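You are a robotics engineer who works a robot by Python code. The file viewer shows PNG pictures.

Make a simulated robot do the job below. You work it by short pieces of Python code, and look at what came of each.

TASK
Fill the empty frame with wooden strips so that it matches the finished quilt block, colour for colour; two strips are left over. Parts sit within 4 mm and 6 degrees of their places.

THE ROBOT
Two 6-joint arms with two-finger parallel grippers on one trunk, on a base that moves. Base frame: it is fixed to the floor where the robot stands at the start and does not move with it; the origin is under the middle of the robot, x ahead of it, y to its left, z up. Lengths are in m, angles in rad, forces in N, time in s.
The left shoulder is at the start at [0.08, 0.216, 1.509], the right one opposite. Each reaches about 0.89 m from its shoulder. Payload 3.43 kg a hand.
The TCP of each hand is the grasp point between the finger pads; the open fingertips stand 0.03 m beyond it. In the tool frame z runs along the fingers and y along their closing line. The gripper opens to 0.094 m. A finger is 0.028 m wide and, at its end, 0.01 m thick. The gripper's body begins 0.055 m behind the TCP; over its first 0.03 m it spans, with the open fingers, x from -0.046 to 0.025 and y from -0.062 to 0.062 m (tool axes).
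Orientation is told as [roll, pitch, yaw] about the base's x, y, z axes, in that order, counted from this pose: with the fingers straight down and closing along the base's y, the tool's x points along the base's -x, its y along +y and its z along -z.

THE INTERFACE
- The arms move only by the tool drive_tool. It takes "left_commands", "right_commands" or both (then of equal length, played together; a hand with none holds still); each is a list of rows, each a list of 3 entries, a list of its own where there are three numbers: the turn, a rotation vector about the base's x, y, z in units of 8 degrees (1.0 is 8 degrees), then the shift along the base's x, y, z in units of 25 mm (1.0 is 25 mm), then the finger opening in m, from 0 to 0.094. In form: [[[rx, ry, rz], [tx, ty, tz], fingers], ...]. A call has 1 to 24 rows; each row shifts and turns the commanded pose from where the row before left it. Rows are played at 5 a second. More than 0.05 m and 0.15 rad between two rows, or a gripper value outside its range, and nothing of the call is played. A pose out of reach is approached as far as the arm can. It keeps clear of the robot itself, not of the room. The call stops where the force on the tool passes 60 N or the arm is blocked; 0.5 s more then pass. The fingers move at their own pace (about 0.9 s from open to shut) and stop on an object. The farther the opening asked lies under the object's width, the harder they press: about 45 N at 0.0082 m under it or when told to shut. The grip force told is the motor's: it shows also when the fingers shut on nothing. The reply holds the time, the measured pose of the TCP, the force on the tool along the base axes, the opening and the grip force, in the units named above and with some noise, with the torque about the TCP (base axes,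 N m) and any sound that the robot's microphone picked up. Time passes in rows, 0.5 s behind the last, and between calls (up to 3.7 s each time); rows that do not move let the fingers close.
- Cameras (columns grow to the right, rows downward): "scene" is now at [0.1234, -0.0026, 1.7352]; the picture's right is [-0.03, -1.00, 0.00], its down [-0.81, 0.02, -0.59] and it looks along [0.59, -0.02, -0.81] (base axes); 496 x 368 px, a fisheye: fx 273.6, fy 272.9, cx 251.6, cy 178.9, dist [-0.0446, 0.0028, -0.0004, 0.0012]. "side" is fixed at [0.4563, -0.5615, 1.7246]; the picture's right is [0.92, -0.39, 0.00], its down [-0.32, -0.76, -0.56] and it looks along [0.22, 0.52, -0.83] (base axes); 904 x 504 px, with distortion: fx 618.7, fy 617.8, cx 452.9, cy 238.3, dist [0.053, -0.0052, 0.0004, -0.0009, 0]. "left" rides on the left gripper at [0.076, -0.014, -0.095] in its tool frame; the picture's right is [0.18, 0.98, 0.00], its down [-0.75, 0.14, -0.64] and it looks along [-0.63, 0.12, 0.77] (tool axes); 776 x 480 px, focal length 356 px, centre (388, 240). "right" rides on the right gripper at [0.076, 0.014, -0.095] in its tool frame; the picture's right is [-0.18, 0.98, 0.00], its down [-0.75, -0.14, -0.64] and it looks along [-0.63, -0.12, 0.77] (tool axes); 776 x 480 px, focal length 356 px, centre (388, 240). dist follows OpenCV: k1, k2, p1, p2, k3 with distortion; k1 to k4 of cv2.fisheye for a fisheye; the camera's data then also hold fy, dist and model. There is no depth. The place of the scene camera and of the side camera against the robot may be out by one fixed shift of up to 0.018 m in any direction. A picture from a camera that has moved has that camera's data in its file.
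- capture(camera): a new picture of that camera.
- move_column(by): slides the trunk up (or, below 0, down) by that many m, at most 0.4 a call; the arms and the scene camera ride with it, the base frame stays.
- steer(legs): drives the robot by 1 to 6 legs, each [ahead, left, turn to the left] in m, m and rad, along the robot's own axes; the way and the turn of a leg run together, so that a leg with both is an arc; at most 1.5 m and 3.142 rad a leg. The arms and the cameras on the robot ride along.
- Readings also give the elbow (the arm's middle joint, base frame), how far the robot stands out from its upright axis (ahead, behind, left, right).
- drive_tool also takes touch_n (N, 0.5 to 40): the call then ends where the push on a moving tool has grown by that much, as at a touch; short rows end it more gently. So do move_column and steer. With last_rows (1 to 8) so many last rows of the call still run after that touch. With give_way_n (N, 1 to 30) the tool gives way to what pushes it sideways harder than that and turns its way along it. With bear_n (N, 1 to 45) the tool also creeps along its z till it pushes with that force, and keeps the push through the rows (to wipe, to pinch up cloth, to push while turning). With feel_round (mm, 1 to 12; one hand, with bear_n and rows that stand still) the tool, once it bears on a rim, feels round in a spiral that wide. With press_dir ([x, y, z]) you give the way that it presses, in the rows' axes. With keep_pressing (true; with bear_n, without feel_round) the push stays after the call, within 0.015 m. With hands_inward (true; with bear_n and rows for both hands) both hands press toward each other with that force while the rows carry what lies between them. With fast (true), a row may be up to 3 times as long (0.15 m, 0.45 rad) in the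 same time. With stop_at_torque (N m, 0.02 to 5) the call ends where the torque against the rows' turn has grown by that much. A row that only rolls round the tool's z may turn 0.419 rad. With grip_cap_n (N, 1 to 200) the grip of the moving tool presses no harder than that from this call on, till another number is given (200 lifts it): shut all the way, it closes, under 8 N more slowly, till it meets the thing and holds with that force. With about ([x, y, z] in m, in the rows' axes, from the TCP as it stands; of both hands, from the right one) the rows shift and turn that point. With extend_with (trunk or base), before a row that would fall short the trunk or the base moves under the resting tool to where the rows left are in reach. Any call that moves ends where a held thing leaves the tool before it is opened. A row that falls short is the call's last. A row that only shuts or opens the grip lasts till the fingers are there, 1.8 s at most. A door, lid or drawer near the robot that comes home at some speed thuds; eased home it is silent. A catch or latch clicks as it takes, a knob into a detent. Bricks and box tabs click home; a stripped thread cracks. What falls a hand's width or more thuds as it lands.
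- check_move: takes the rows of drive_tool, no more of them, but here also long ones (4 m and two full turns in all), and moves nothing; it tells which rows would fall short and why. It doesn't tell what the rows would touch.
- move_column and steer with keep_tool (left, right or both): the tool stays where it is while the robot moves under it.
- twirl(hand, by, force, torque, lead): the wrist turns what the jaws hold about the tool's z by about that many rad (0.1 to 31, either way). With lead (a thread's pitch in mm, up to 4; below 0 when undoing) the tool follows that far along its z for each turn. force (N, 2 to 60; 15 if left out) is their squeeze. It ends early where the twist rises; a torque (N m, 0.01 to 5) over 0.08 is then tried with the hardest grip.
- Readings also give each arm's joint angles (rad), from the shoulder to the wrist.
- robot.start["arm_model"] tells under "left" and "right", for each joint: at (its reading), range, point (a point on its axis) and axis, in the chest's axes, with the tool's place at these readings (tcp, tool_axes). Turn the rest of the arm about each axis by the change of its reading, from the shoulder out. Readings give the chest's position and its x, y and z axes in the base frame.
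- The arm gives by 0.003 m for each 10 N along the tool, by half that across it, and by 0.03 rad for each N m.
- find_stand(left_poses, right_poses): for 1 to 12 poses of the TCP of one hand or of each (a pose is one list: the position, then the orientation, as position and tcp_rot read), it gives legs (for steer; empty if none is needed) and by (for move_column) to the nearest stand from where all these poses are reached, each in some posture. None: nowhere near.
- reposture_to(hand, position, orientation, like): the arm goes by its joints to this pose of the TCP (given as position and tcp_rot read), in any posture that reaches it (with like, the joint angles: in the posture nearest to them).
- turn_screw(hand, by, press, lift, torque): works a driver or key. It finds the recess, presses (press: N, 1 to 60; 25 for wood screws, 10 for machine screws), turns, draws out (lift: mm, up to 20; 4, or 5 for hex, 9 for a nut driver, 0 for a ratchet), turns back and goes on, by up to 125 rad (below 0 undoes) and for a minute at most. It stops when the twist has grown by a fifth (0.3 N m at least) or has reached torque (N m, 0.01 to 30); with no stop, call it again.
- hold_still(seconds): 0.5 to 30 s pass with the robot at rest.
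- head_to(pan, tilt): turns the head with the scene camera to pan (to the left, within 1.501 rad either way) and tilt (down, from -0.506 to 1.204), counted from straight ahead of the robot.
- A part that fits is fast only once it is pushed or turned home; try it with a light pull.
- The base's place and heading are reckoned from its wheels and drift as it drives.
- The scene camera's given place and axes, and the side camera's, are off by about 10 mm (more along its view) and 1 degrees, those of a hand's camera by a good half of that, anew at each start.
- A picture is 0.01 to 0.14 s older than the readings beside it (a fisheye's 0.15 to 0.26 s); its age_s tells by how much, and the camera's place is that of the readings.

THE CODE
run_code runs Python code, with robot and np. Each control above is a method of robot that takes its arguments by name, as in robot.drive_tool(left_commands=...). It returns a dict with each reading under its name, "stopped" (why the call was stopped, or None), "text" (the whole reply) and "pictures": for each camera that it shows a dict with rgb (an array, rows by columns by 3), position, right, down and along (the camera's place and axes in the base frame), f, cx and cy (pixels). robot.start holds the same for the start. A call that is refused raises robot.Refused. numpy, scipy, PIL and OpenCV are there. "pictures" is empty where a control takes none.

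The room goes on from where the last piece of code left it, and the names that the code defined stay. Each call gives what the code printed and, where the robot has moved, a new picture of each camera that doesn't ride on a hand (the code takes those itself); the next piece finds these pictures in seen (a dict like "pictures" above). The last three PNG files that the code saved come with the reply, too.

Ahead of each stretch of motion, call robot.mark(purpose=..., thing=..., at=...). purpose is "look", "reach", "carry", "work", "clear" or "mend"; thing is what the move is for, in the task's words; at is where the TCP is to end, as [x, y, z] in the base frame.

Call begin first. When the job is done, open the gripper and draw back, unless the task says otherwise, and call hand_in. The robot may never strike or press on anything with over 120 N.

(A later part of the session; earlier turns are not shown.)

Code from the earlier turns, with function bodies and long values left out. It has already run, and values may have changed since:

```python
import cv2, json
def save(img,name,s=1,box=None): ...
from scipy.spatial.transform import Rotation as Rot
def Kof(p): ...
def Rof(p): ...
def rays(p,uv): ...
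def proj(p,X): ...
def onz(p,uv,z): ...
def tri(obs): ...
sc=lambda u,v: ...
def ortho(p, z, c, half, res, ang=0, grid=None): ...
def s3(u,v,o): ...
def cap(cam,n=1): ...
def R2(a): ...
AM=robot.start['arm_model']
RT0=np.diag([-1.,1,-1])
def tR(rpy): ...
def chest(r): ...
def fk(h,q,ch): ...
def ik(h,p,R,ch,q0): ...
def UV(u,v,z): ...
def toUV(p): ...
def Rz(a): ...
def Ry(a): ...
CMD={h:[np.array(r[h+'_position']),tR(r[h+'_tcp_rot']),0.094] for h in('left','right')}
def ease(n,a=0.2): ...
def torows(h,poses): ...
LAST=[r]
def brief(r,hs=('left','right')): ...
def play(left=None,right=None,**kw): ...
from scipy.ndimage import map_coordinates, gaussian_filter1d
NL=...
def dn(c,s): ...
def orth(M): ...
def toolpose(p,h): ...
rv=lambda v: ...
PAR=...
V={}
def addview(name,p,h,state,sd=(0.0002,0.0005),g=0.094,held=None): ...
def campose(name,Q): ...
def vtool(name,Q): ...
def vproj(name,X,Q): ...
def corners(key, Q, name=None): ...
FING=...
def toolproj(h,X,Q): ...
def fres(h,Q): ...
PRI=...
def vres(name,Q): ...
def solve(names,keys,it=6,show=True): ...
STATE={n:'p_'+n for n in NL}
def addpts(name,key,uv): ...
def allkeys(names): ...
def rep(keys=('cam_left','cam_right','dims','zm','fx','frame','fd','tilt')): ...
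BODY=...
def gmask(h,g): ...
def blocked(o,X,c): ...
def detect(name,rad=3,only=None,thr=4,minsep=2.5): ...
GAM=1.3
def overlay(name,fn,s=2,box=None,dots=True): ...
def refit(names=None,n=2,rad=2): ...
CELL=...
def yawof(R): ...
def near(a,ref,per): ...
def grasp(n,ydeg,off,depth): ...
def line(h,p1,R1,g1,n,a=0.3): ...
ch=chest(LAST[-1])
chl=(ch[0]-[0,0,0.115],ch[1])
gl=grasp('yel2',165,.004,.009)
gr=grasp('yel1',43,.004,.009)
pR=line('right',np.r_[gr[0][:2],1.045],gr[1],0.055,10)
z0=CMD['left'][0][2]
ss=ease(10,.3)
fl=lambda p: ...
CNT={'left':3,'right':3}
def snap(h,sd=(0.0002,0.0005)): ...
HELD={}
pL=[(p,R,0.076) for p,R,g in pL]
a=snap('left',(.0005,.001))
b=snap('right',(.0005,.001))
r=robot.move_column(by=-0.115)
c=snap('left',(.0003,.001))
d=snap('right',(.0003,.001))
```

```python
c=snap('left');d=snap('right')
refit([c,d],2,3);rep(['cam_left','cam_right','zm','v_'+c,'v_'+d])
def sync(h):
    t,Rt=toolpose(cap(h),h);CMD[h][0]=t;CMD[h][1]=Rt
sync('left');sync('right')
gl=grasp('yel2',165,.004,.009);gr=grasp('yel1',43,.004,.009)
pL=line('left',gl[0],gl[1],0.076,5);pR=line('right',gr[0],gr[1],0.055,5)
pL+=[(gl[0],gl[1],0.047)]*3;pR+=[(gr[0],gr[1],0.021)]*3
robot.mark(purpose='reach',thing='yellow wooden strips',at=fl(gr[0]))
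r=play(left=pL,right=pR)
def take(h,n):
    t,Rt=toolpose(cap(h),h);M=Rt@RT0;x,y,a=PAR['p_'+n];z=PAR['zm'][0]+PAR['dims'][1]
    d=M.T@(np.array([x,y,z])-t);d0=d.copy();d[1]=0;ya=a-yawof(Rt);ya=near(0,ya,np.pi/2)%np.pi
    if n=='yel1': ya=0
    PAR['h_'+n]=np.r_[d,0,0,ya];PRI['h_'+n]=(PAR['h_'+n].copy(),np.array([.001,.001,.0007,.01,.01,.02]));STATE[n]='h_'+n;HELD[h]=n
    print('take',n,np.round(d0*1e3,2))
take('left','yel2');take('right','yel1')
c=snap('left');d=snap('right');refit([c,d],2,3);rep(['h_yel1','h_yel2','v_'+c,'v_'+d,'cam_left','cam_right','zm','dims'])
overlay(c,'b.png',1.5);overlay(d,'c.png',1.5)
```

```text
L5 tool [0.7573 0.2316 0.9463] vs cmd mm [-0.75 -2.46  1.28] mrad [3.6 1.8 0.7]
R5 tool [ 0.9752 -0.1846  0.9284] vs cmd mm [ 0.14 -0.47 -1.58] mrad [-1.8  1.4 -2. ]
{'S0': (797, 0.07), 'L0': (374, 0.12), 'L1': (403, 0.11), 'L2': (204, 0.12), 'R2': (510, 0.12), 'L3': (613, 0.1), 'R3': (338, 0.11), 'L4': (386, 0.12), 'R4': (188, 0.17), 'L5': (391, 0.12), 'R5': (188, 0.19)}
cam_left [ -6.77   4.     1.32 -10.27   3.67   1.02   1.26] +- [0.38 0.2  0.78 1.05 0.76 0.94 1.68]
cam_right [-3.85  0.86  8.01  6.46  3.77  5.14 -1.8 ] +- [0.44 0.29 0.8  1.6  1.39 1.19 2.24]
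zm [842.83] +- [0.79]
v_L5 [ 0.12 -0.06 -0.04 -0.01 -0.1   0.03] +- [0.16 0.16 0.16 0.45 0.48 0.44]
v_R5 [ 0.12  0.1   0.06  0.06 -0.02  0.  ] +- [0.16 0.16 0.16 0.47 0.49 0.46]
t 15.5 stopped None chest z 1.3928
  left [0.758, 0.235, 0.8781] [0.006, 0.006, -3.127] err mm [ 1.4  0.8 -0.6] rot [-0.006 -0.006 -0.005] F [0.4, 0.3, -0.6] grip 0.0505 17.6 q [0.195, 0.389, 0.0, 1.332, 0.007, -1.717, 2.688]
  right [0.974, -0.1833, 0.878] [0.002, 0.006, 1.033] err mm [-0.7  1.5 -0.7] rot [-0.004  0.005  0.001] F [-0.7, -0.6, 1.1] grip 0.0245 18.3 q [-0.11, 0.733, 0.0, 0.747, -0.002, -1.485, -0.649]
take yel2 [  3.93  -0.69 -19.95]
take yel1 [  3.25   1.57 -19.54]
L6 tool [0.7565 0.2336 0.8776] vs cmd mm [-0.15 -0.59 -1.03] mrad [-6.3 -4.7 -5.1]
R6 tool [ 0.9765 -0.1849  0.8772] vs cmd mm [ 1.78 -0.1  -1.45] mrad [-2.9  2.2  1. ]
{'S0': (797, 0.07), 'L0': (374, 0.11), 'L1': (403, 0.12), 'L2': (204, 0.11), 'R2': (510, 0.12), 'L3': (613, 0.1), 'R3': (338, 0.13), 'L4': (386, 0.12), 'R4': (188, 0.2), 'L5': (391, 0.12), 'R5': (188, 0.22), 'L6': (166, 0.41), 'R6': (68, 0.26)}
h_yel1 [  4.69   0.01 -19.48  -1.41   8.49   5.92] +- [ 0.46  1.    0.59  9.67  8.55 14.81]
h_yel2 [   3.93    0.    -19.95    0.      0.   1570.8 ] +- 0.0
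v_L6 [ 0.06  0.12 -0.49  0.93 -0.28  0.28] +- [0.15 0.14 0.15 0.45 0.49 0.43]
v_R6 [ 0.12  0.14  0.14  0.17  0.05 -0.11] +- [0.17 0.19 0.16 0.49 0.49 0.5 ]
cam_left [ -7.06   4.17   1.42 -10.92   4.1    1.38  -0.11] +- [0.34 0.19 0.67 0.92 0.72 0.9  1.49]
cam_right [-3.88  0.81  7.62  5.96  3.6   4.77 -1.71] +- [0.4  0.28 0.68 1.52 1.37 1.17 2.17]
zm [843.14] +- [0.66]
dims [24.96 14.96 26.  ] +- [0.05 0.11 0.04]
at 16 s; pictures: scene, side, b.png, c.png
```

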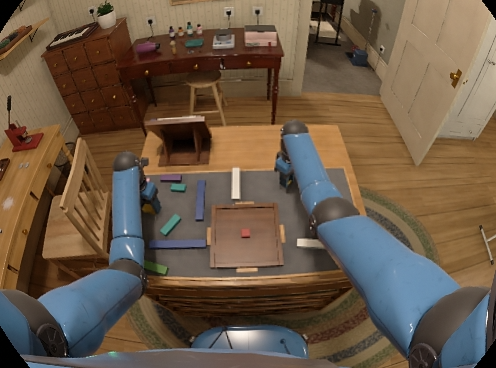

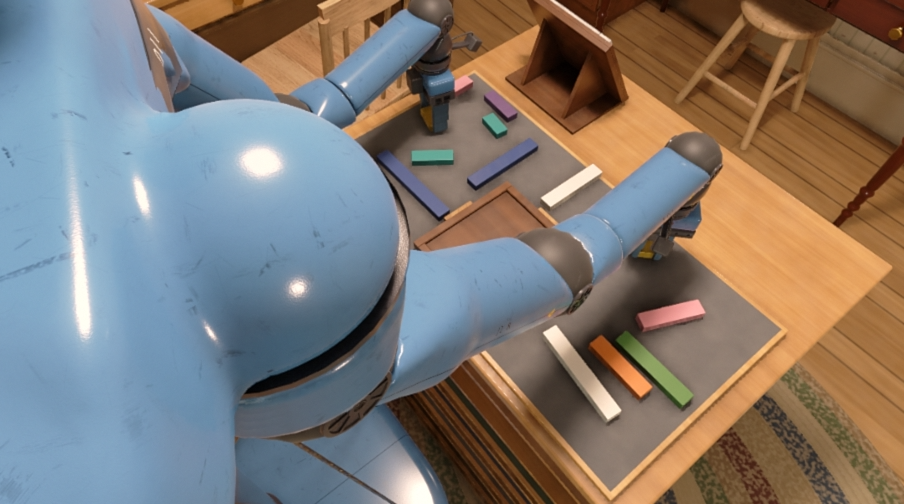

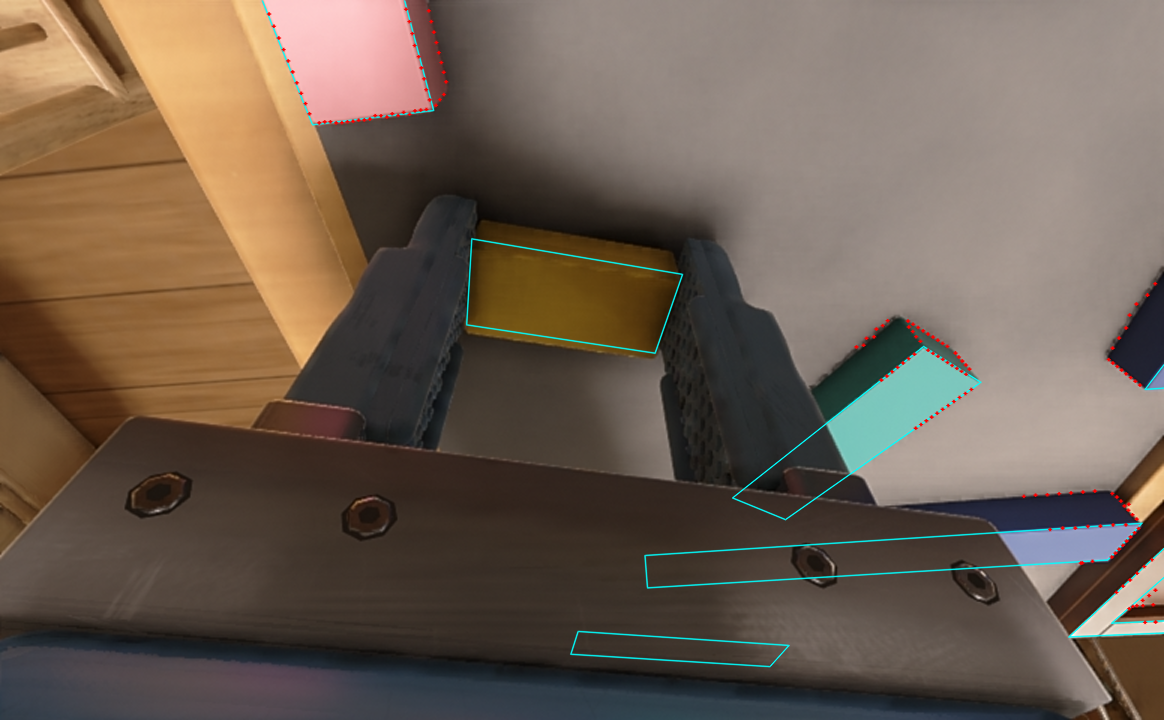

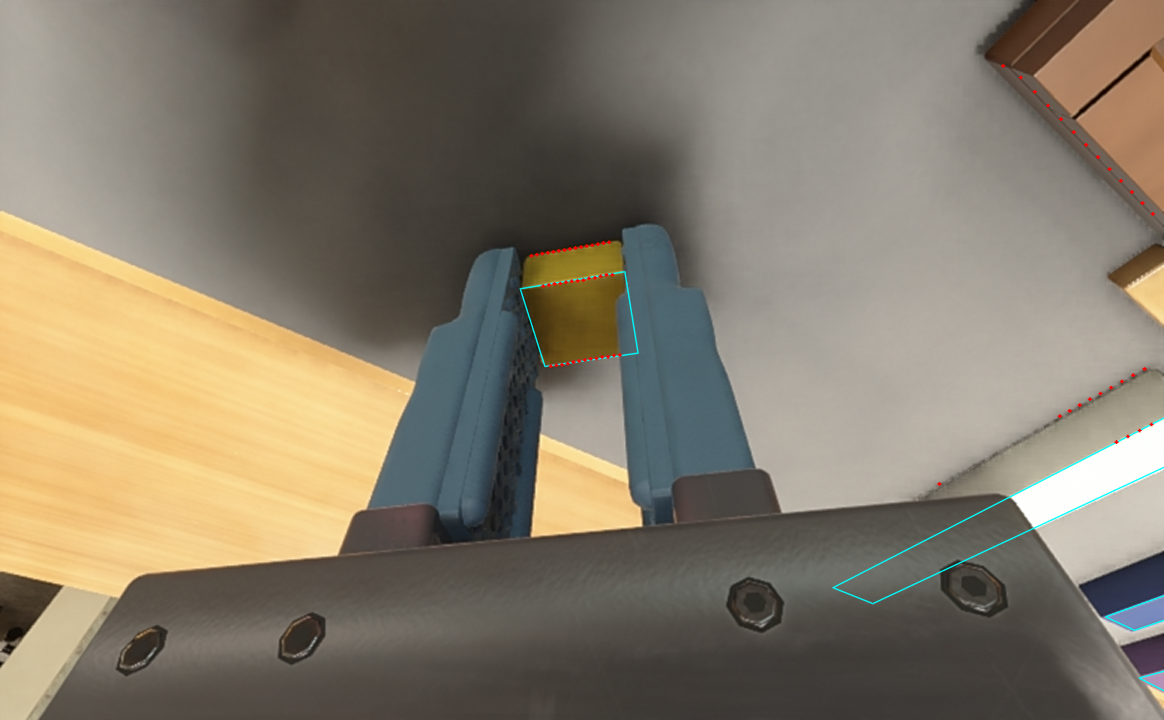

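```python
del V['L5'],V['R5']
RD={'L1':LAST[0],'L2':LAST[1],'R2':LAST[1],'L3':LAST[2],'R3':LAST[2],'L4':LAST[3],'R4':LAST[3],'L6':LAST[4],'R6':LAST[4]}
def fuse(nm,r):
    v=V[nm];h=v['h'];t,Rt=toolpose(v['p'],h);v['Tc']=(t,Rt);v['r']=r
    v['T']=((t+r[h+'_position'])/2,orth(Rt+tR(r[h+'_tcp_rot'])));v['sd']=(0.0006,0.0012)
for nm,r_ in RD.items():
    t0,R0_=vtool(nm,PAR);fuse(nm,r_);t,Rt=V[nm]['T'];PAR['v_'+nm]=np.r_[t0-t,Rot.from_matrix(R0_@Rt.T).as_rotvec()]
V['L1']['sd']=(.001,.002)
PAR['h_yel2'][0]+=.0015
for k in('h_yel1','h_yel2'): PRI[k][1][:3]=[.002,.0005,.001]
solve(list(V),allkeys(list(V)),4);refit(None,1,3);refit(None,2,2);rep();rep(['h_yel1','h_yel2'])
def cmp(nm):
    v=V[nm];h=v['h'];r=v['r'];t,Rt=vtool(nm,PAR);f=fk(h,r[h+'_joint angles'],chest(r))
    e=lambda T:str(np.round(np.r_[T[0]-t,Rot.from_matrix(T[1]@Rt.T).as_rotvec()]*1e3,1))
    print(nm,t,'cam',e(v['Tc']),'read',e((np.array(r[h+'_position']),tR(r[h+'_tcp_rot']))),'fk',e(f),r['chest position'])
for nm in RD: cmp(nm)
overlay('L6','b.png',5,(250,100,520,280));overlay('R6','c.png',5,(250,100,520,280))
```

```text
{'S0': (797, 0.07), 'L0': (374, 0.11), 'L1': (403, 0.11), 'L2': (204, 0.11), 'R2': (510, 0.11), 'L3': (613, 0.1), 'R3': (338, 0.12), 'L4': (386, 0.13), 'R4': (188, 0.23), 'L6': (166, 0.35), 'R6': (68, 0.21)}
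{'S0': (803, 0.07), 'L0': (374, 0.11), 'L1': (394, 0.11), 'L2': (190, 0.1), 'R2': (506, 0.11), 'L3': (604, 0.09), 'R3': (342, 0.13), 'L4': (389, 0.13), 'R4': (188, 0.23), 'L6': (247, 0.21), 'R6': (68, 0.2)}
{'S0': (792, 0.06), 'L0': (373, 0.11), 'L1': (403, 0.11), 'L2': (197, 0.1), 'R2': (494, 0.1), 'L3': (610, 0.09), 'R3': (332, 0.12), 'L4': (386, 0.13), 'R4': (187, 0.21), 'L6': (246, 0.22), 'R6': (67, 0.18)}
cam_left [ -7.47   4.22   2.19 -12.25   4.36   0.79  -0.77] +- [0.47 0.22 0.74 1.26 1.08 1.2  1.92]
cam_right [-3.73  0.9   8.97  9.19  4.06  4.77 -0.64] +- [0.52 0.33 0.76 1.96 1.67 1.42 2.49]
dims [24.92 14.98 25.99] +- [0.06 0.12 0.05]
zm [842.54] +- [0.73]
fx [13.45  0.95 -0.42] +- [0.14 0.24 0.58]
frame [749.1  -98.94 288.83] +- [0.37 0.34 1.63]
fd [ 92.75 105.35   9.59  16.38] +- [0.14 0.14 0.26 0.18]
tilt [-0.    0.03] +- [0.29 0.29]
h_yel1 [  4.76   0.   -20.24  -1.09   9.55   4.96] +- [ 0.57  0.5   0.78  9.65  8.31 14.22]
h_yel2 [   5.53    0.    -19.35   -0.25    1.53 1572.97] +- [0.53 0.5  0.77 9.13 9.14 9.21]
L1 [0.7947 0.1854 1.0987] cam [ 0.1  0.3 -0.3  0.5  0.1 -0.2] read [ 0.9  0.  -1.1  0.9 -0.7 -0.5] fk [ 1.3  1.4 -1.4 -1.1 -0.2  0.2] [0.3, -0.2147, 1.5074]
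L2 [1.0116 0.2257 1.1501] cam [ 0.5 -0.4 -0.3  0.9 -0.8 -0.1] read [-0.5  1.3 -0.5  1.5  0.7  1.1] fk [ 0.1  1.   1.2 -0.4 -0.3 -1. ] [0.3, -0.2157, 1.5091]
R2 [ 0.8401 -0.3322  1.0573] cam [ 0.9 -0.1 -0.8  0.5 -0.9 -0.7] read [ 0.2  1.4  1.4  1.9  0.4 -0.3] fk [-0.7  1.4  1.6  0.1  1.2 -0.8] [0.3, -0.2157, 1.5091]
L3 [0.7574 0.2315 1.0613] cam [ 0.2 -1.6  0.5 -0.5  0.2  0.4] read [-0.2  0.5 -0.1  0.1 -1.6  0.7] fk [ 0.2  1.1  0.6 -0.5 -1.2  1. ] [0.3001, -0.2157, 1.5091]
R3 [ 0.9752 -0.1846  1.0429] cam [ 1.3 -0.5 -0.2  0.3 -0.5  0.7] read [-0.7 -0.5 -0.2 -1.5  0.2 -0.9] fk [-0.6  0.7  1.  -1.7  1.3 -0.5] [0.3001, -0.2157, 1.5091]
L4 [0.7579 0.232  0.9467] cam [-0.6 -0.4 -0.4  0.   1.3  0.4] read [-0.1  1.5 -0.   0.5 -1.4  0. ] fk [-0.5  1.4  0.5 -0.1 -1.3  0.4] [0.2991, -0.2152, 1.3928]
R4 [ 0.9752 -0.184   0.9289] cam [ 0.  -0.6 -0.5  0.8 -0.6 -0.5] read [ 0.5  0.1 -0.2 -0.8  0.   0.1] fk [-0.6  1.   0.7 -0.1 -1.  -0.5] [0.2991, -0.2152, 1.3928]
L6 [0.7572 0.2342 0.8774] cam [-0.7 -0.7  0.3 -1.6  0.8 -0.5] read [ 0.8  0.8  0.7 -1.2 -0.6 -0.9] fk [-0.3  1.2  0.4  0.4 -1.4 -0.5] [0.2992, -0.2151, 1.3928]
R6 [ 0.9763 -0.1836  0.8776] cam [ 0.2 -1.3 -0.4  0.5 -1.1  0.4] read [-2.3  0.3  0.4 -0.8  1.5  0.3] fk [-2.5  0.3  0.3 -0.6  0.6  1.1] [0.2992, -0.2151, 1.3928]
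at 16 s; pictures: b.png, c.png
```

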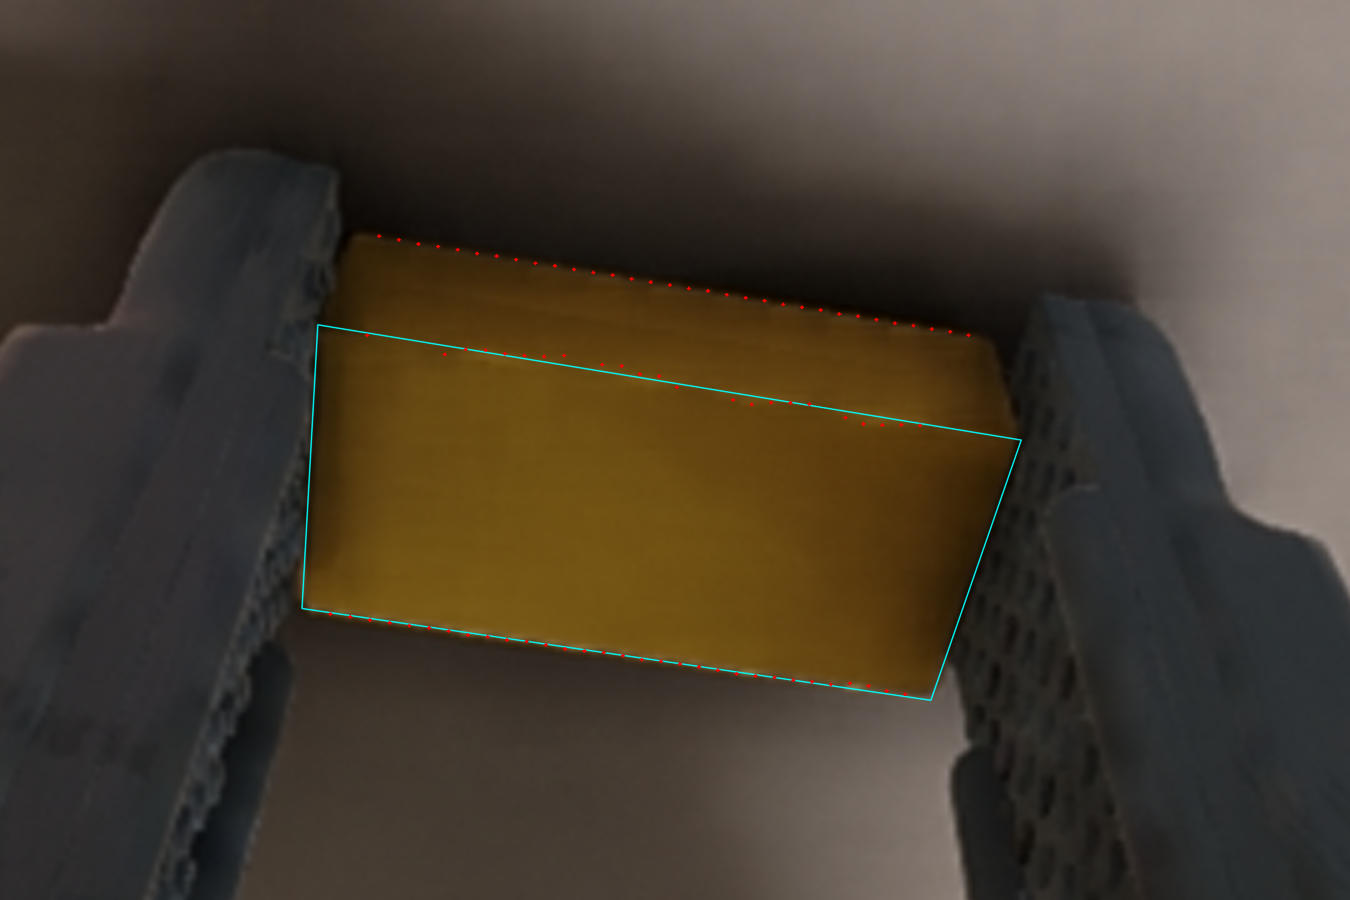

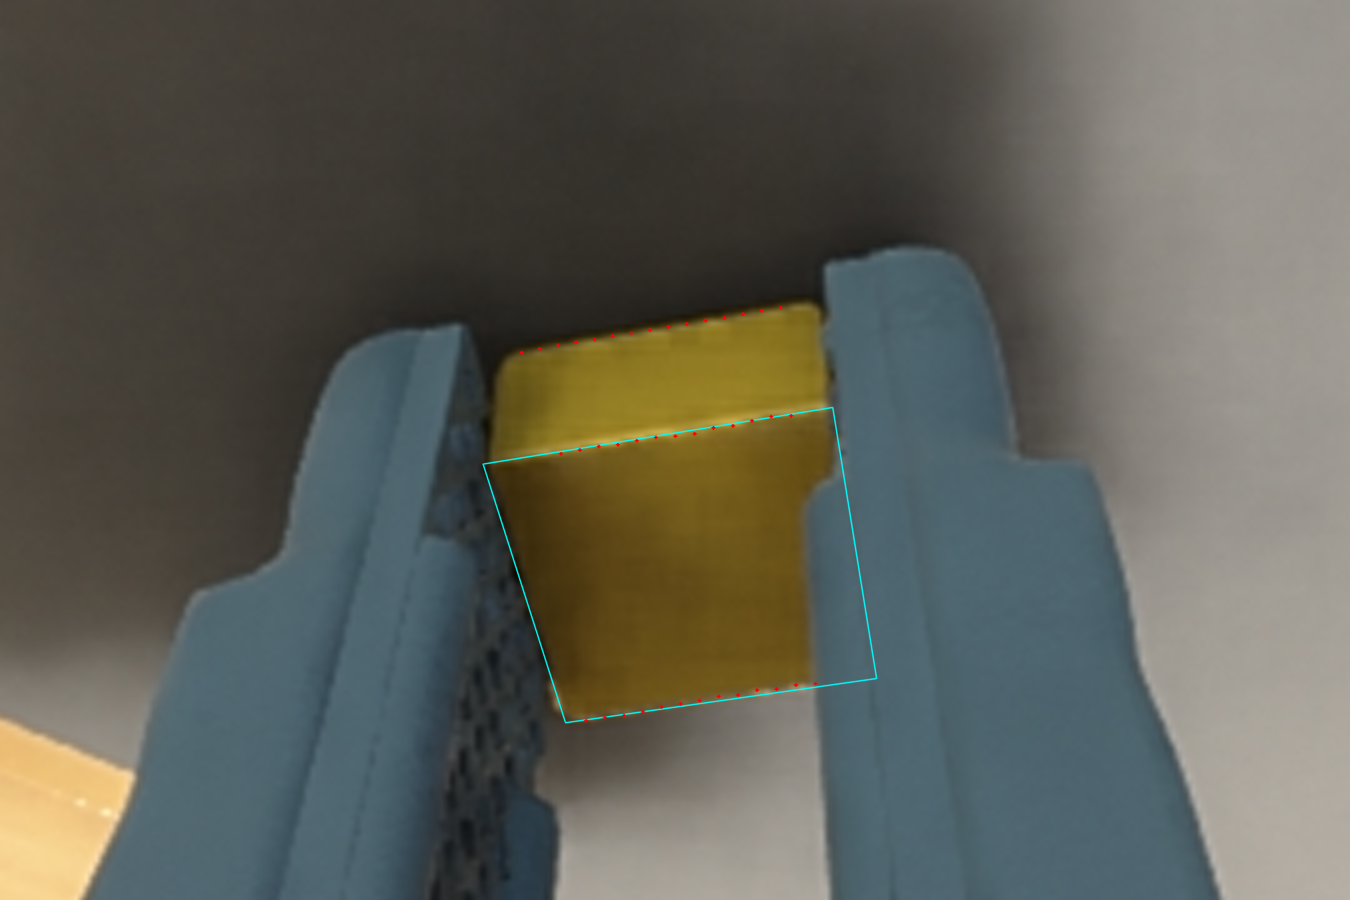

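```python
PITCH=0.0262
def snap(h):
    nm=h[0].upper()+str(CNT[h]);CNT[h]+=1
    st={n:k for n,k in STATE.items() if k[0]!='h' or HELD.get(h)==n}
    addview(nm,cap(h,3),h,st,g=LAST[-1][h+'_grip_width']);fuse(nm,LAST[-1]);return nm
def target(n,dl=0,da=0,dz=0):
    l,a,d=CELL[n];x,y,f=PAR['frame'];xy=np.array([x,y])+R2(f)@[a*PITCH+da,l*PITCH+dl]
    return np.r_[xy,PAR['zm'][0]+0.010+0.015+dz],f+np.radians(d)
def toolfor(n,ydeg,dl=0,da=0,dz=0,dyaw=0):
    P_,a=target(n,dl,da,dz);d=PAR['h_'+n];Mh=rv(d[3:]);yh=np.arctan2(Mh[1,0],Mh[0,0])
    yw=near(a+dyaw-yh,PAR['frame'][2]+np.radians(ydeg),np.pi/2 if n=='yel1' else np.pi)
    assert abs(yw-PAR['frame'][2]-np.radians(ydeg))<0.2
    return P_-Rz(yw)@d[:3],Rz(yw)@RT0
sm=lambda t:(lambda x:x*x*(3-2*x))(np.clip(t,0,1))
def arc(h,p1,R1,zc,g=None,n=None,up=2,down=2,turn=None,g0rows=0):
    p0,R0_,g0=CMD[h];g=g0 if g is None else g
    dy=near(yawof(R1)-yawof(R0_),0 if turn is None else np.radians(turn),2*np.pi)
    w=Rot.from_matrix(R1@(Rz(dy)@R0_).T).as_rotvec()
    m=n or int(np.ceil(max(np.linalg.norm((p1-p0)[:2])/0.032,abs(dy)/0.108,4)))
    S=np.r_[np.zeros(up),ease(m,0.25),np.ones(down)];N=len(S);out=[]
    for i,s in enumerate(S):
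        z=p0[2]+(zc-p0[2])*sm((i+1)/(up+2))+(p1[2]-zc)*sm((i+1-(N-down-2))/(down+2))
        out.append((np.r_[(p0+(p1-p0)*s)[:2],z],rv(w*s)@Rz(dy*s)@R0_,g0 if i<g0rows else g))
    return out
def ok(left=None,right=None):
    a={};n=max(len(x) for x in(left,right) if x)
    for h,x in(('left',left),('right',right)):
        if x: a[h+'_commands']=torows(h,list(x)+[x[-1]]*(n-len(x)))
    t=robot.check_move(**a)['text']
    if 'every row is in reach' not in t: raise RuntimeError(t)
def where(n,nm=None):
    c=corners(STATE[n],PAR,nm);P_,a=target(n);m=c[4:].mean(0);d=R2(-PAR['frame'][2])@(m-P_)[:2];e=c[1]-c[0]
    ya=near(np.arctan2(e[1],e[0])-a,0,np.pi/2)
    print('  %s: left %.2f ahead %.2f mm, yaw %.2f deg, bottom over floor'%(n,d[1]*1e3,d[0]*1e3,np.degrees(ya)),np.round((c[4:,2]-P_[2]+.015)*1e3,1))
def look_(h,extra=(),fn=None,rads=(5,3,2)):
    nm=snap(h)
    for rad in rads:
        detect(nm,rad);solve([nm],['v_'+nm]+(['h_'+HELD[h]] if HELD.get(h) else [])+list(extra),3,show=rad==2)
    t,Rt=vtool(nm,PAR);print(nm,'seen-cmd mm',np.round((t-CMD[h][0])*1e3,2),'mrad',np.round(Rot.from_matrix(Rt@CMD[h][1].T).as_rotvec()*1e3,1),'v',np.round(PAR['v_'+nm]*1e3,1))
    CMD[h][0]=t;CMD[h][1]=Rt
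    if HELD.get(h): rep(['h_'+HELD[h]]);where(HELD[h],nm)
    if fn: overlay(nm,fn,2.2,(120,0,660,340),dots=False)
    return nm
for h,nm in(('left','L6'),('right','R6')): CMD[h][:2]=vtool(nm,PAR)
p,R=toolfor('yel1',0,0,-.004,.004)
path=arc('right',p,R,0.915);ok(right=path)
robot.mark(purpose='carry',thing='yellow square strip',at=fl(toolfor('yel1',0)[0]))
r=play(right=path);nm=look_('right',fn='a.png')
refit([nm],1);rep();rep(['p_red']);where('yel1',nm);cmp(nm)
```

```text
t 18.4 stopped None chest z 1.3928
  right [0.7157, -0.1099, 0.892] [-0.004, -0.002, 0.289] err mm [ 0.1 -1.   0.2] rot [-0.003 -0.003  0.005] F [-0.6, 0.2, -0.4] grip 0.0245 17.8 q [-0.536, 0.15, 0.0, 1.717, -0.005, -1.866, 0.52]
{'R7': (422, 0.19)}
R7 seen-cmd mm [-0.54 -1.41  0.29] mrad [-5.1 -5.   6.2] v [-0.6 -0.3  0.2 -2.1 -1.8  0.6]
h_yel1 [  4.73   0.   -19.97  -0.26   8.74   1.69] +- [ 0.47  0.5   0.68  9.65  8.08 14.14]
  yel1: left -1.39 ahead -4.96 mm, yaw 0.16 deg, bottom over floor [4.7 4.6 4.4 4.6]
{'S0': (792, 0.07), 'L0': (373, 0.12), 'L1': (403, 0.11), 'L2': (197, 0.11), 'R2': (494, 0.09), 'L3': (610, 0.09), 'R3': (332, 0.12), 'L4': (386, 0.14), 'R4': (187, 0.22), 'L6': (246, 0.2), 'R6': (67, 0.18), 'R7': (421, 0.13)}
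cam_left [ -7.33   4.18   2.14 -12.15   4.29   0.76  -0.64] +- [0.46 0.21 0.71 1.19 1.05 1.16 1.91]
cam_right [-3.44  1.16  9.1  11.15  5.31  5.6  -0.98] +- [0.47 0.27 0.7  1.41 1.27 1.21 2.08]
dims [24.9  14.96 26.01] +- [0.06 0.1  0.04]
zm [842.52] +- [0.68]
fx [13.48  1.02 -0.28] +- [0.14 0.23 0.57]
frame [749.26 -98.99 288.84] +- [0.33 0.29 1.45]
fd [ 92.75 105.34   9.93  16.46] +- [0.11 0.12 0.18 0.13]
tilt [-0.01  0.07] +- [0.29 0.29]
p_red [749.26 -99.01 285.94] +- [ 0.37  0.33 13.45]
  yel1: left -1.35 ahead -4.99 mm, yaw 0.36 deg, bottom over floor [4.6 4.3 4.2 4.4]
R7 [ 0.7153 -0.1103  0.8919] cam [ 0.2  0.3 -0.2  1.2  0.3 -0.1] read [ 0.4  0.4  0.1  0.5  0.6 -1. ] fk [-0.7  2.3  0.5  0.9 -0.5 -0.8] [0.2994, -0.2151, 1.3928]
at 18 s; pictures: scene, side, a.png
```

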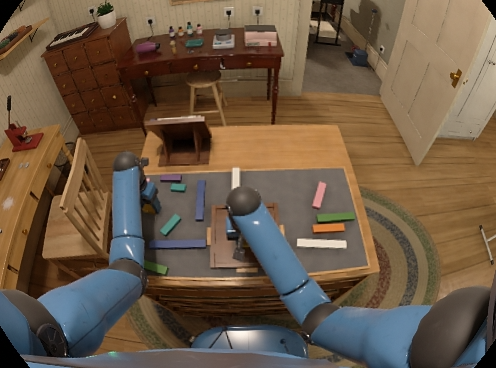

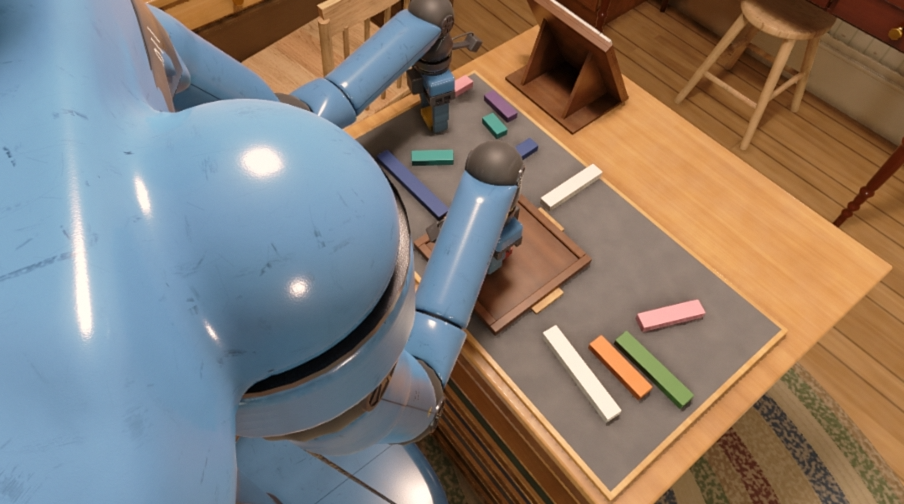

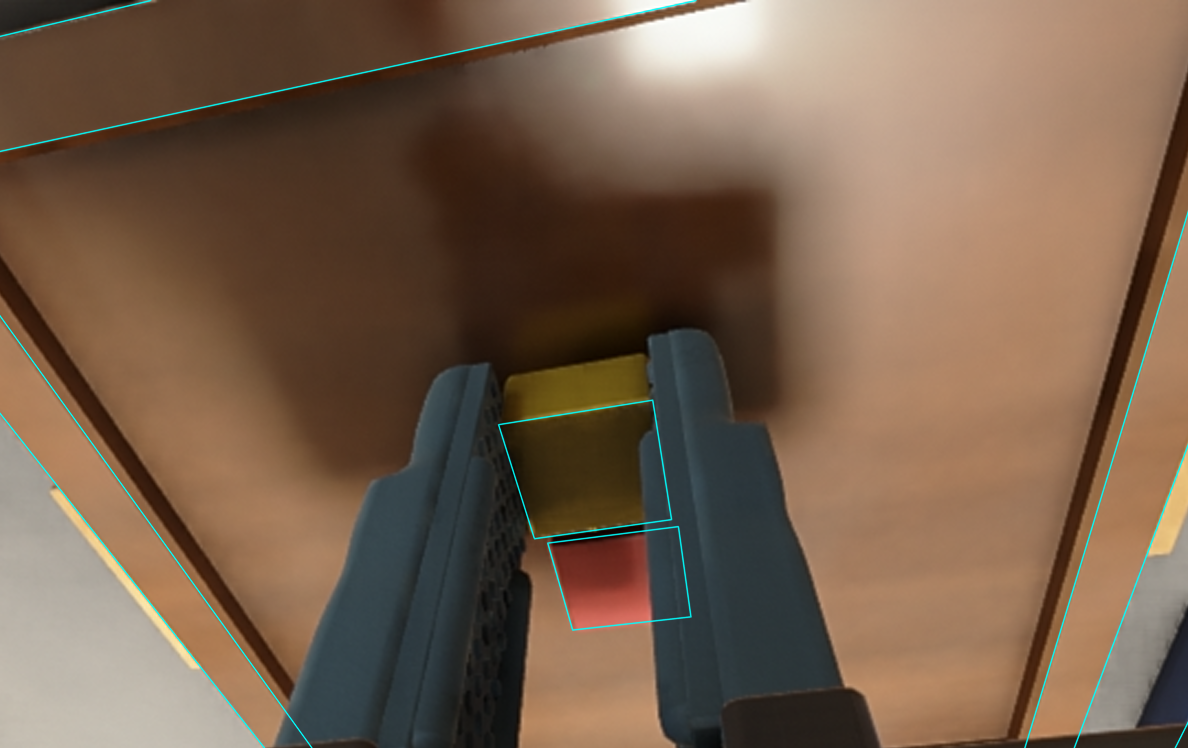

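```python
CMD['right'][:2]=vtool(nm,PAR)
def final(h,n,dl=0,da=0,dz=0,level=False,dyaw=0):
    t,Rt,g=CMD[h];d=PAR['h_'+n];M=Rt@RT0;P_,a=target(n,dl,da,dz)
    Mh=M@rv(d[3:]);dy=near(a+dyaw-np.arctan2(Mh[1,0],Mh[0,0]),0,np.pi/2)
    M2=Rz(yawof(Rt)+dy) if level else Rz(dy)@M
    return P_-M2@d[:3],M2@RT0,g
p,R,g=final('right','yel1',dz=0.0002)
r=play(right=line('right',p,R,g,2));nm=look_('right',fn='a.png');cmp(nm)
```

```text
t 19.1 stopped None chest z 1.3928
  right [0.718, -0.1076, 0.8882] [-0.004, -0.002, 0.281] err mm [-1.6  0.1  0.4] rot [ 0.     0.001 -0.003] F [-0.1, -0.4, -0.2] grip 0.0245 17.7 q [-0.534, 0.159, 0.0, 1.693, -0.005, -1.852, 0.527]
{'R8': (376, 0.15)}
R8 seen-cmd mm [-0.81  0.04  0.61] mrad [ 0.2 -1.  -2.5] v [ 0.2 -0.5  0.2 -1.  -0.4  0.2]
h_yel1 [  4.25   0.   -19.22  -0.49   3.65   3.12] +- [ 0.57  0.5   0.94  9.76  8.98 15.12]
  yel1: left 0.19 ahead -1.12 mm, yaw -0.27 deg, bottom over floor [1.8 1.8 1.6 1.6]
R8 [ 0.7188 -0.1076  0.8884] cam [ 0.5  0.9 -0.2  1.7 -0.7 -0.4] read [-0.8  0.  -0.2  0.3  1.5 -0.1] fk [-1.1  1.9  0.1 -0.1  1.2 -0.9] [0.2994, -0.215, 1.3928]
at 19 s; pictures: scene, side, a.png
```

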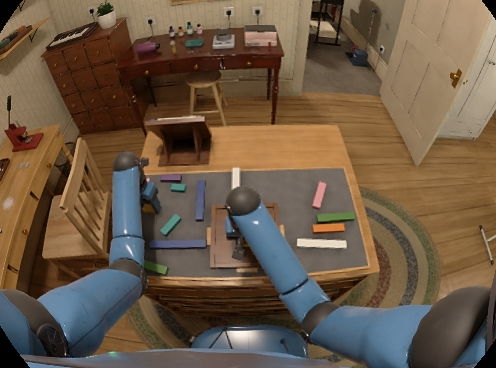

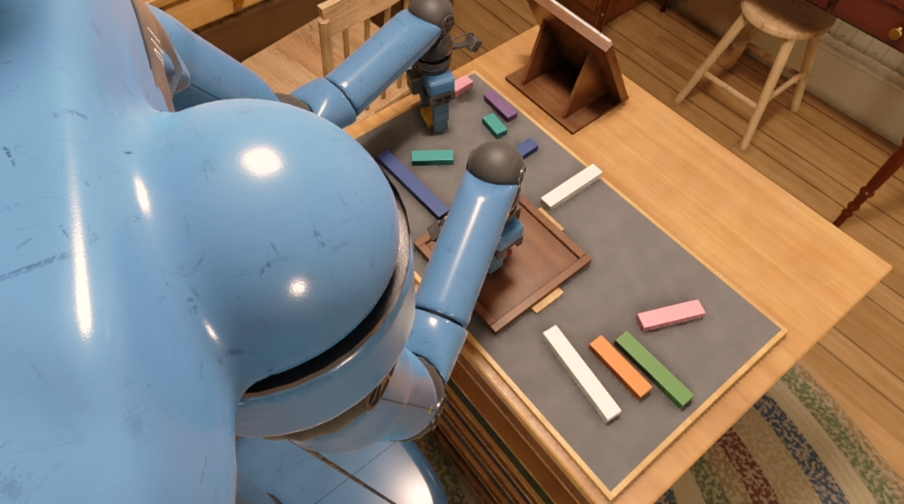

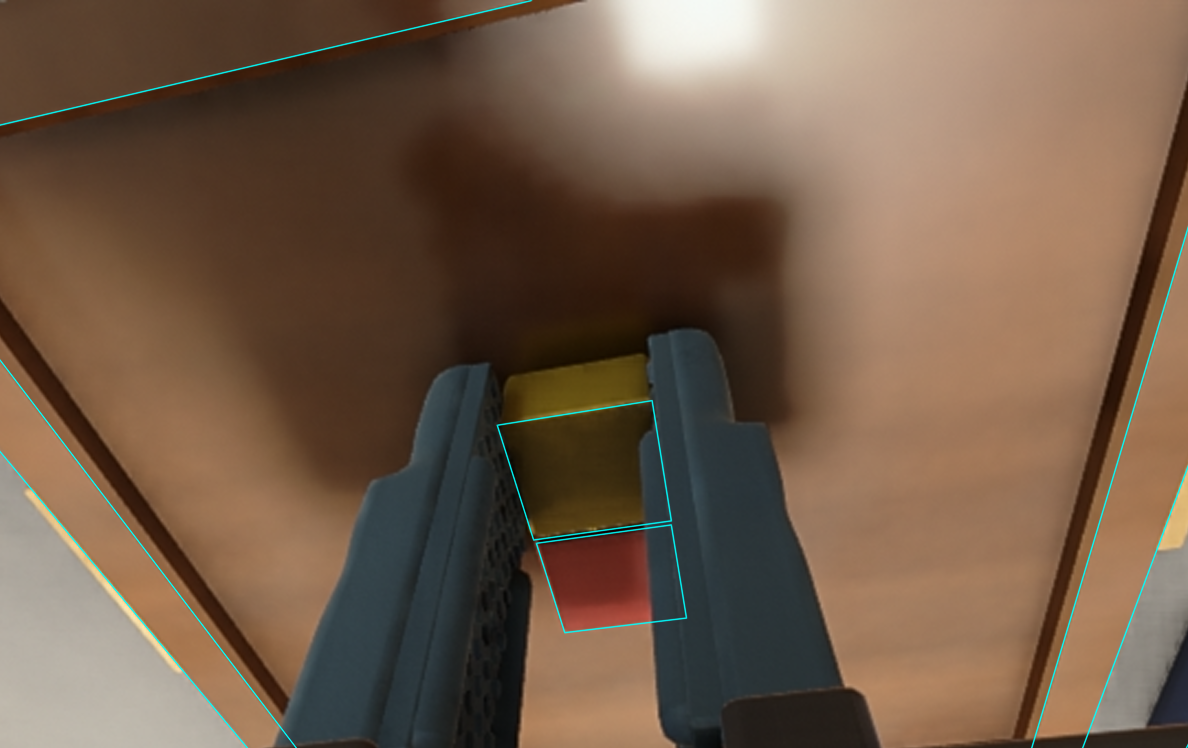

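```python
def release(h,n,gopen,corr=(0,0,0),zc=0.915,fn='a.png'):
    t,Rt,g=CMD[h];f=PAR['frame'][2];t=t+np.r_[R2(f)@[corr[1],corr[0]],corr[2]]
    d=PAR['h_'+n];M=Rt@RT0;Mh=M@rv(d[3:]);c=t+M@d[:3]
    top=np.r_[t[:2],zc]
    path=([(t,Rt,g)] if np.any(corr) else [])+[(t,Rt,gopen)]*3+[(t+(top-t)*s,Rt,gopen) for s in(.25,.7,1)]
    robot.mark(purpose='clear',thing=NAME[n],at=fl(top))
    r=play(**{h:path})
    PAR['f_'+n]=np.r_[c[:2],np.arctan2(Mh[1,0],Mh[0,0])];PRI['f_'+n]=(PAR['f_'+n].copy(),np.array([.002,.002,.03]));STATE[n]='f_'+n;HELD[h]=None
    nm=look_(h,['f_'+n],fn);where(n);return nm
NAME={'yel1':'yellow square strip','yel2':'longer yellow strip','teal2':'short teal strip','teal3':'longer teal strip','pink3':'short pink strip','pink4':'longer pink strip','green4':'short green strip','green5':'longer green strip','white5':'short white strip','white6':'longer white strip','blue6':'short blue strip','blue7':'longer blue strip'}
for n,nm in(('yel1','R6'),('yel2','L6')):
    PRI['h_'+n][0][2]=PAR['zm'][0]+.015-vtool(nm,PAR)[0][2];PRI['h_'+n][1][2]=.0003
nm=release('right','yel1',0.045,(0,.0006,-.0008))
```

```text
t 21.4 stopped None chest z 1.3928
  right [0.7187, -0.107, 0.9155] [-0.004, -0.004, 0.281] err mm [-0.7  0.5  0.5] rot [ 0.001 -0.    -0.   ] F [-0.2, 0.3, 0.1] grip 0.0449 0.0 q [-0.534, 0.175, 0.0, 1.763, -0.005, -1.936, 0.527]
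{'R9': (555, 0.16)}
R9 seen-cmd mm [-1.09 -0.26  0.86] mrad [-0.1 -0.2  0.1] v [-1.  -0.2  0.1 -0.2  0.1  0.9]
  yel1: left -0.06 ahead -0.50 mm, yaw -0.84 deg, bottom over floor [-0.1 -0.1 -0.1 -0.1]
at 21 s; pictures: scene, side, a.png
```

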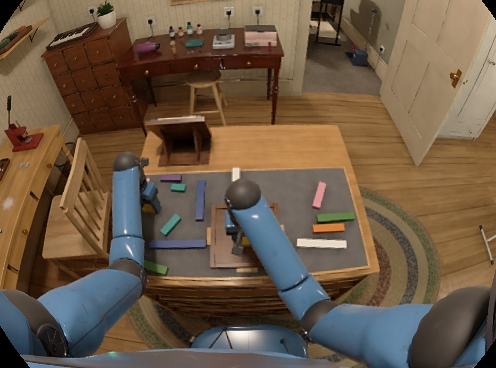

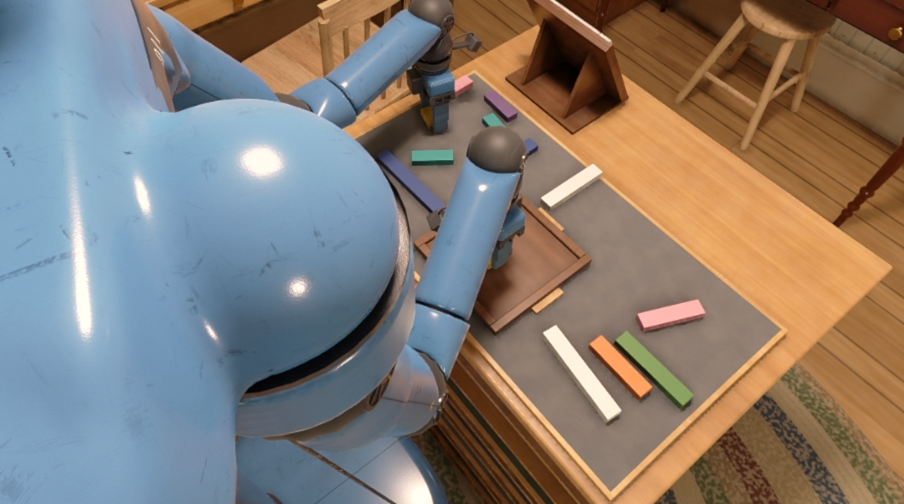

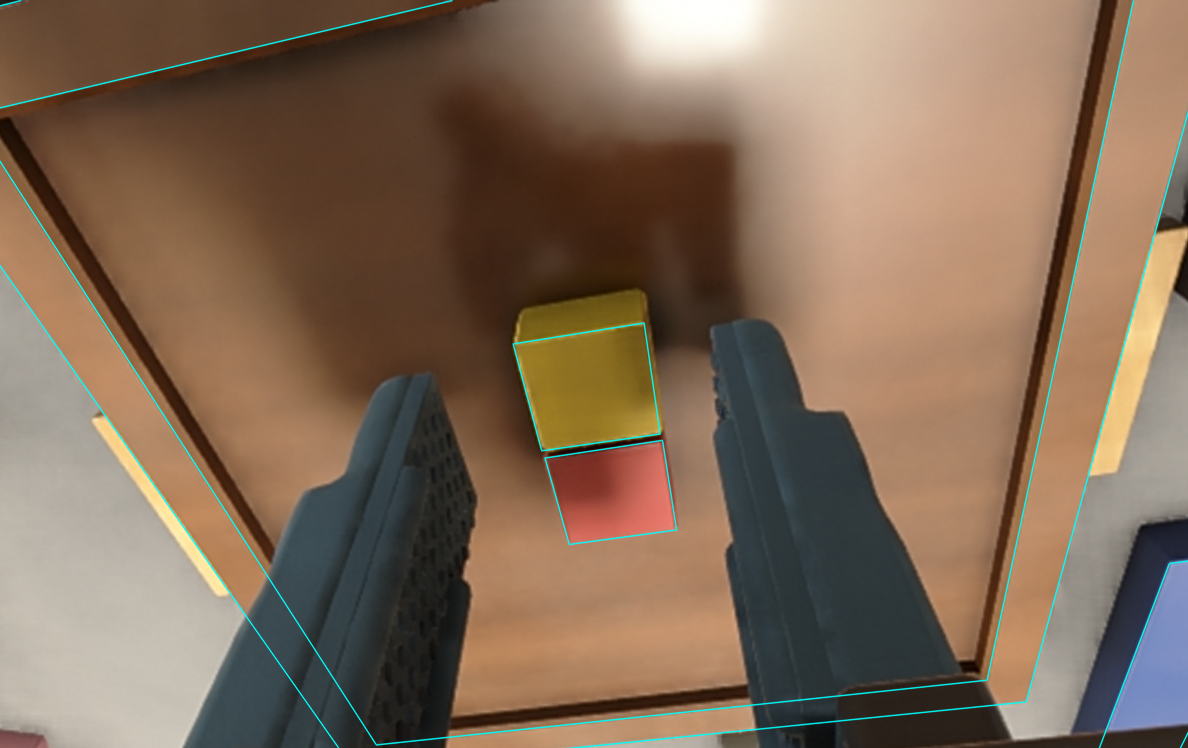

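```python
PITCH=0.026
gr=grasp('pink4',-24,0,.0055)
pR=arc('right',gr[0],gr[1],0.917,g=0.048,up=0)
p,R=toolfor('yel2',90,-.004,0,.004);pL=arc('left',p,R,0.915)
ok(pL,pR);print(len(pL),len(pR))
robot.mark(purpose='carry',thing=NAME['yel2'],at=fl(toolfor('yel2',90)[0]))
r=play(pL,pR);b=look_('right',['p_pink4'],'b.png');nm=look_('left',fn='a.png')
def regl(*nms):
    refit(list(nms),1);rep()
    for nm in nms:
        h=V[nm]['h'];CMD[h][:2]=vtool(nm,PAR)
        if HELD.get(h): where(HELD[h],nm)
regl(b,nm);where('yel1')
```

```text
17 12
t 25.2 stopped None chest z 1.3928
  left [0.7463, -0.1351, 0.8915] [-0.005, -0.001, 1.859] err mm [-0.6  1.5  0.7] rot [ 0.002 -0.005  0.001] F [0.3, -0.1, -0.2] grip 0.0505 17.4 q [-0.611, 0.276, 0.0, 1.543, -0.003, -1.817, 2.194]
  right [0.9461, -0.3029, 0.8827] [0.007, 0.001, -0.132] err mm [ 0.1 -0.8  0.7] rot [ 0.007  0.    -0.003] F [-0.3, 0.2, 0.2] grip 0.0478 0.0 q [0.082, 0.483, 0.0, 1.199, 0.007, -1.681, 0.326]
{'R10': (174, 0.25)}
R10 seen-cmd mm [ 0.67 -0.02  0.33] mrad [ 7.  -1.  -3.5] v [ 0.2  0.3  0.5  0.  -0.1 -0.1]
{'L7': (247, 0.18)}
L7 seen-cmd mm [-1.9   0.89  0.49] mrad [ 3.9 -3.3  0.9] v [-1.2  0.  -0.6  0.5  0.2 -0.7]
h_yel2 [   5.78    0.    -19.77    4.05    4.25 1574.36] +- [0.2  0.5  0.29 8.75 9.05 8.95]
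  yel2: left -2.21 ahead -1.42 mm, yaw 0.14 deg, bottom over floor [4.2 3.9 4.  4.2]
{'S0': (792, 0.06), 'L0': (373, 0.12), 'L1': (403, 0.11), 'L2': (197, 0.11), 'R2': (494, 0.11), 'L3': (610, 0.1), 'R3': (332, 0.12), 'L4': (386, 0.13), 'R4': (187, 0.22), 'L6': (246, 0.18), 'R6': (67, 0.2), 'R7': (421, 0.12), 'R8': (376, 0.13), 'R9': (555, 0.15), 'R10': (174, 0.27), 'L7': (238, 0.15)}
cam_left [ -7.44   4.29   2.62 -12.02   4.5    0.54  -1.45] +- [0.39 0.2  0.52 1.1  0.9  0.95 1.75]
cam_right [-3.4   1.18  9.2  11.24  5.47  5.98 -0.75] +- [0.37 0.22 0.51 1.04 0.96 0.93 1.75]
dims [24.88 14.91 25.99] +- [0.04 0.08 0.04]
zm [842.33] +- [0.49]
fx [13.48  0.99 -0.12] +- [0.13 0.19 0.49]
frame [749.42 -98.98 288.87] +- [0.25 0.22 1.1 ]
fd [ 92.8  105.33   9.95  16.48] +- [0.09 0.1  0.12 0.1 ]
tilt [0.02 0.08] +- [0.28 0.28]
  yel2: left -2.55 ahead -1.36 mm, yaw 0.09 deg, bottom over floor [4.6 4.4 4.5 4.7]
  yel1: left 0.03 ahead -0.76 mm, yaw -0.81 deg, bottom over floor [-0.1 -0.1 -0.1 -0.1]
at 25 s; pictures: scene, side, b.png, a.png
```

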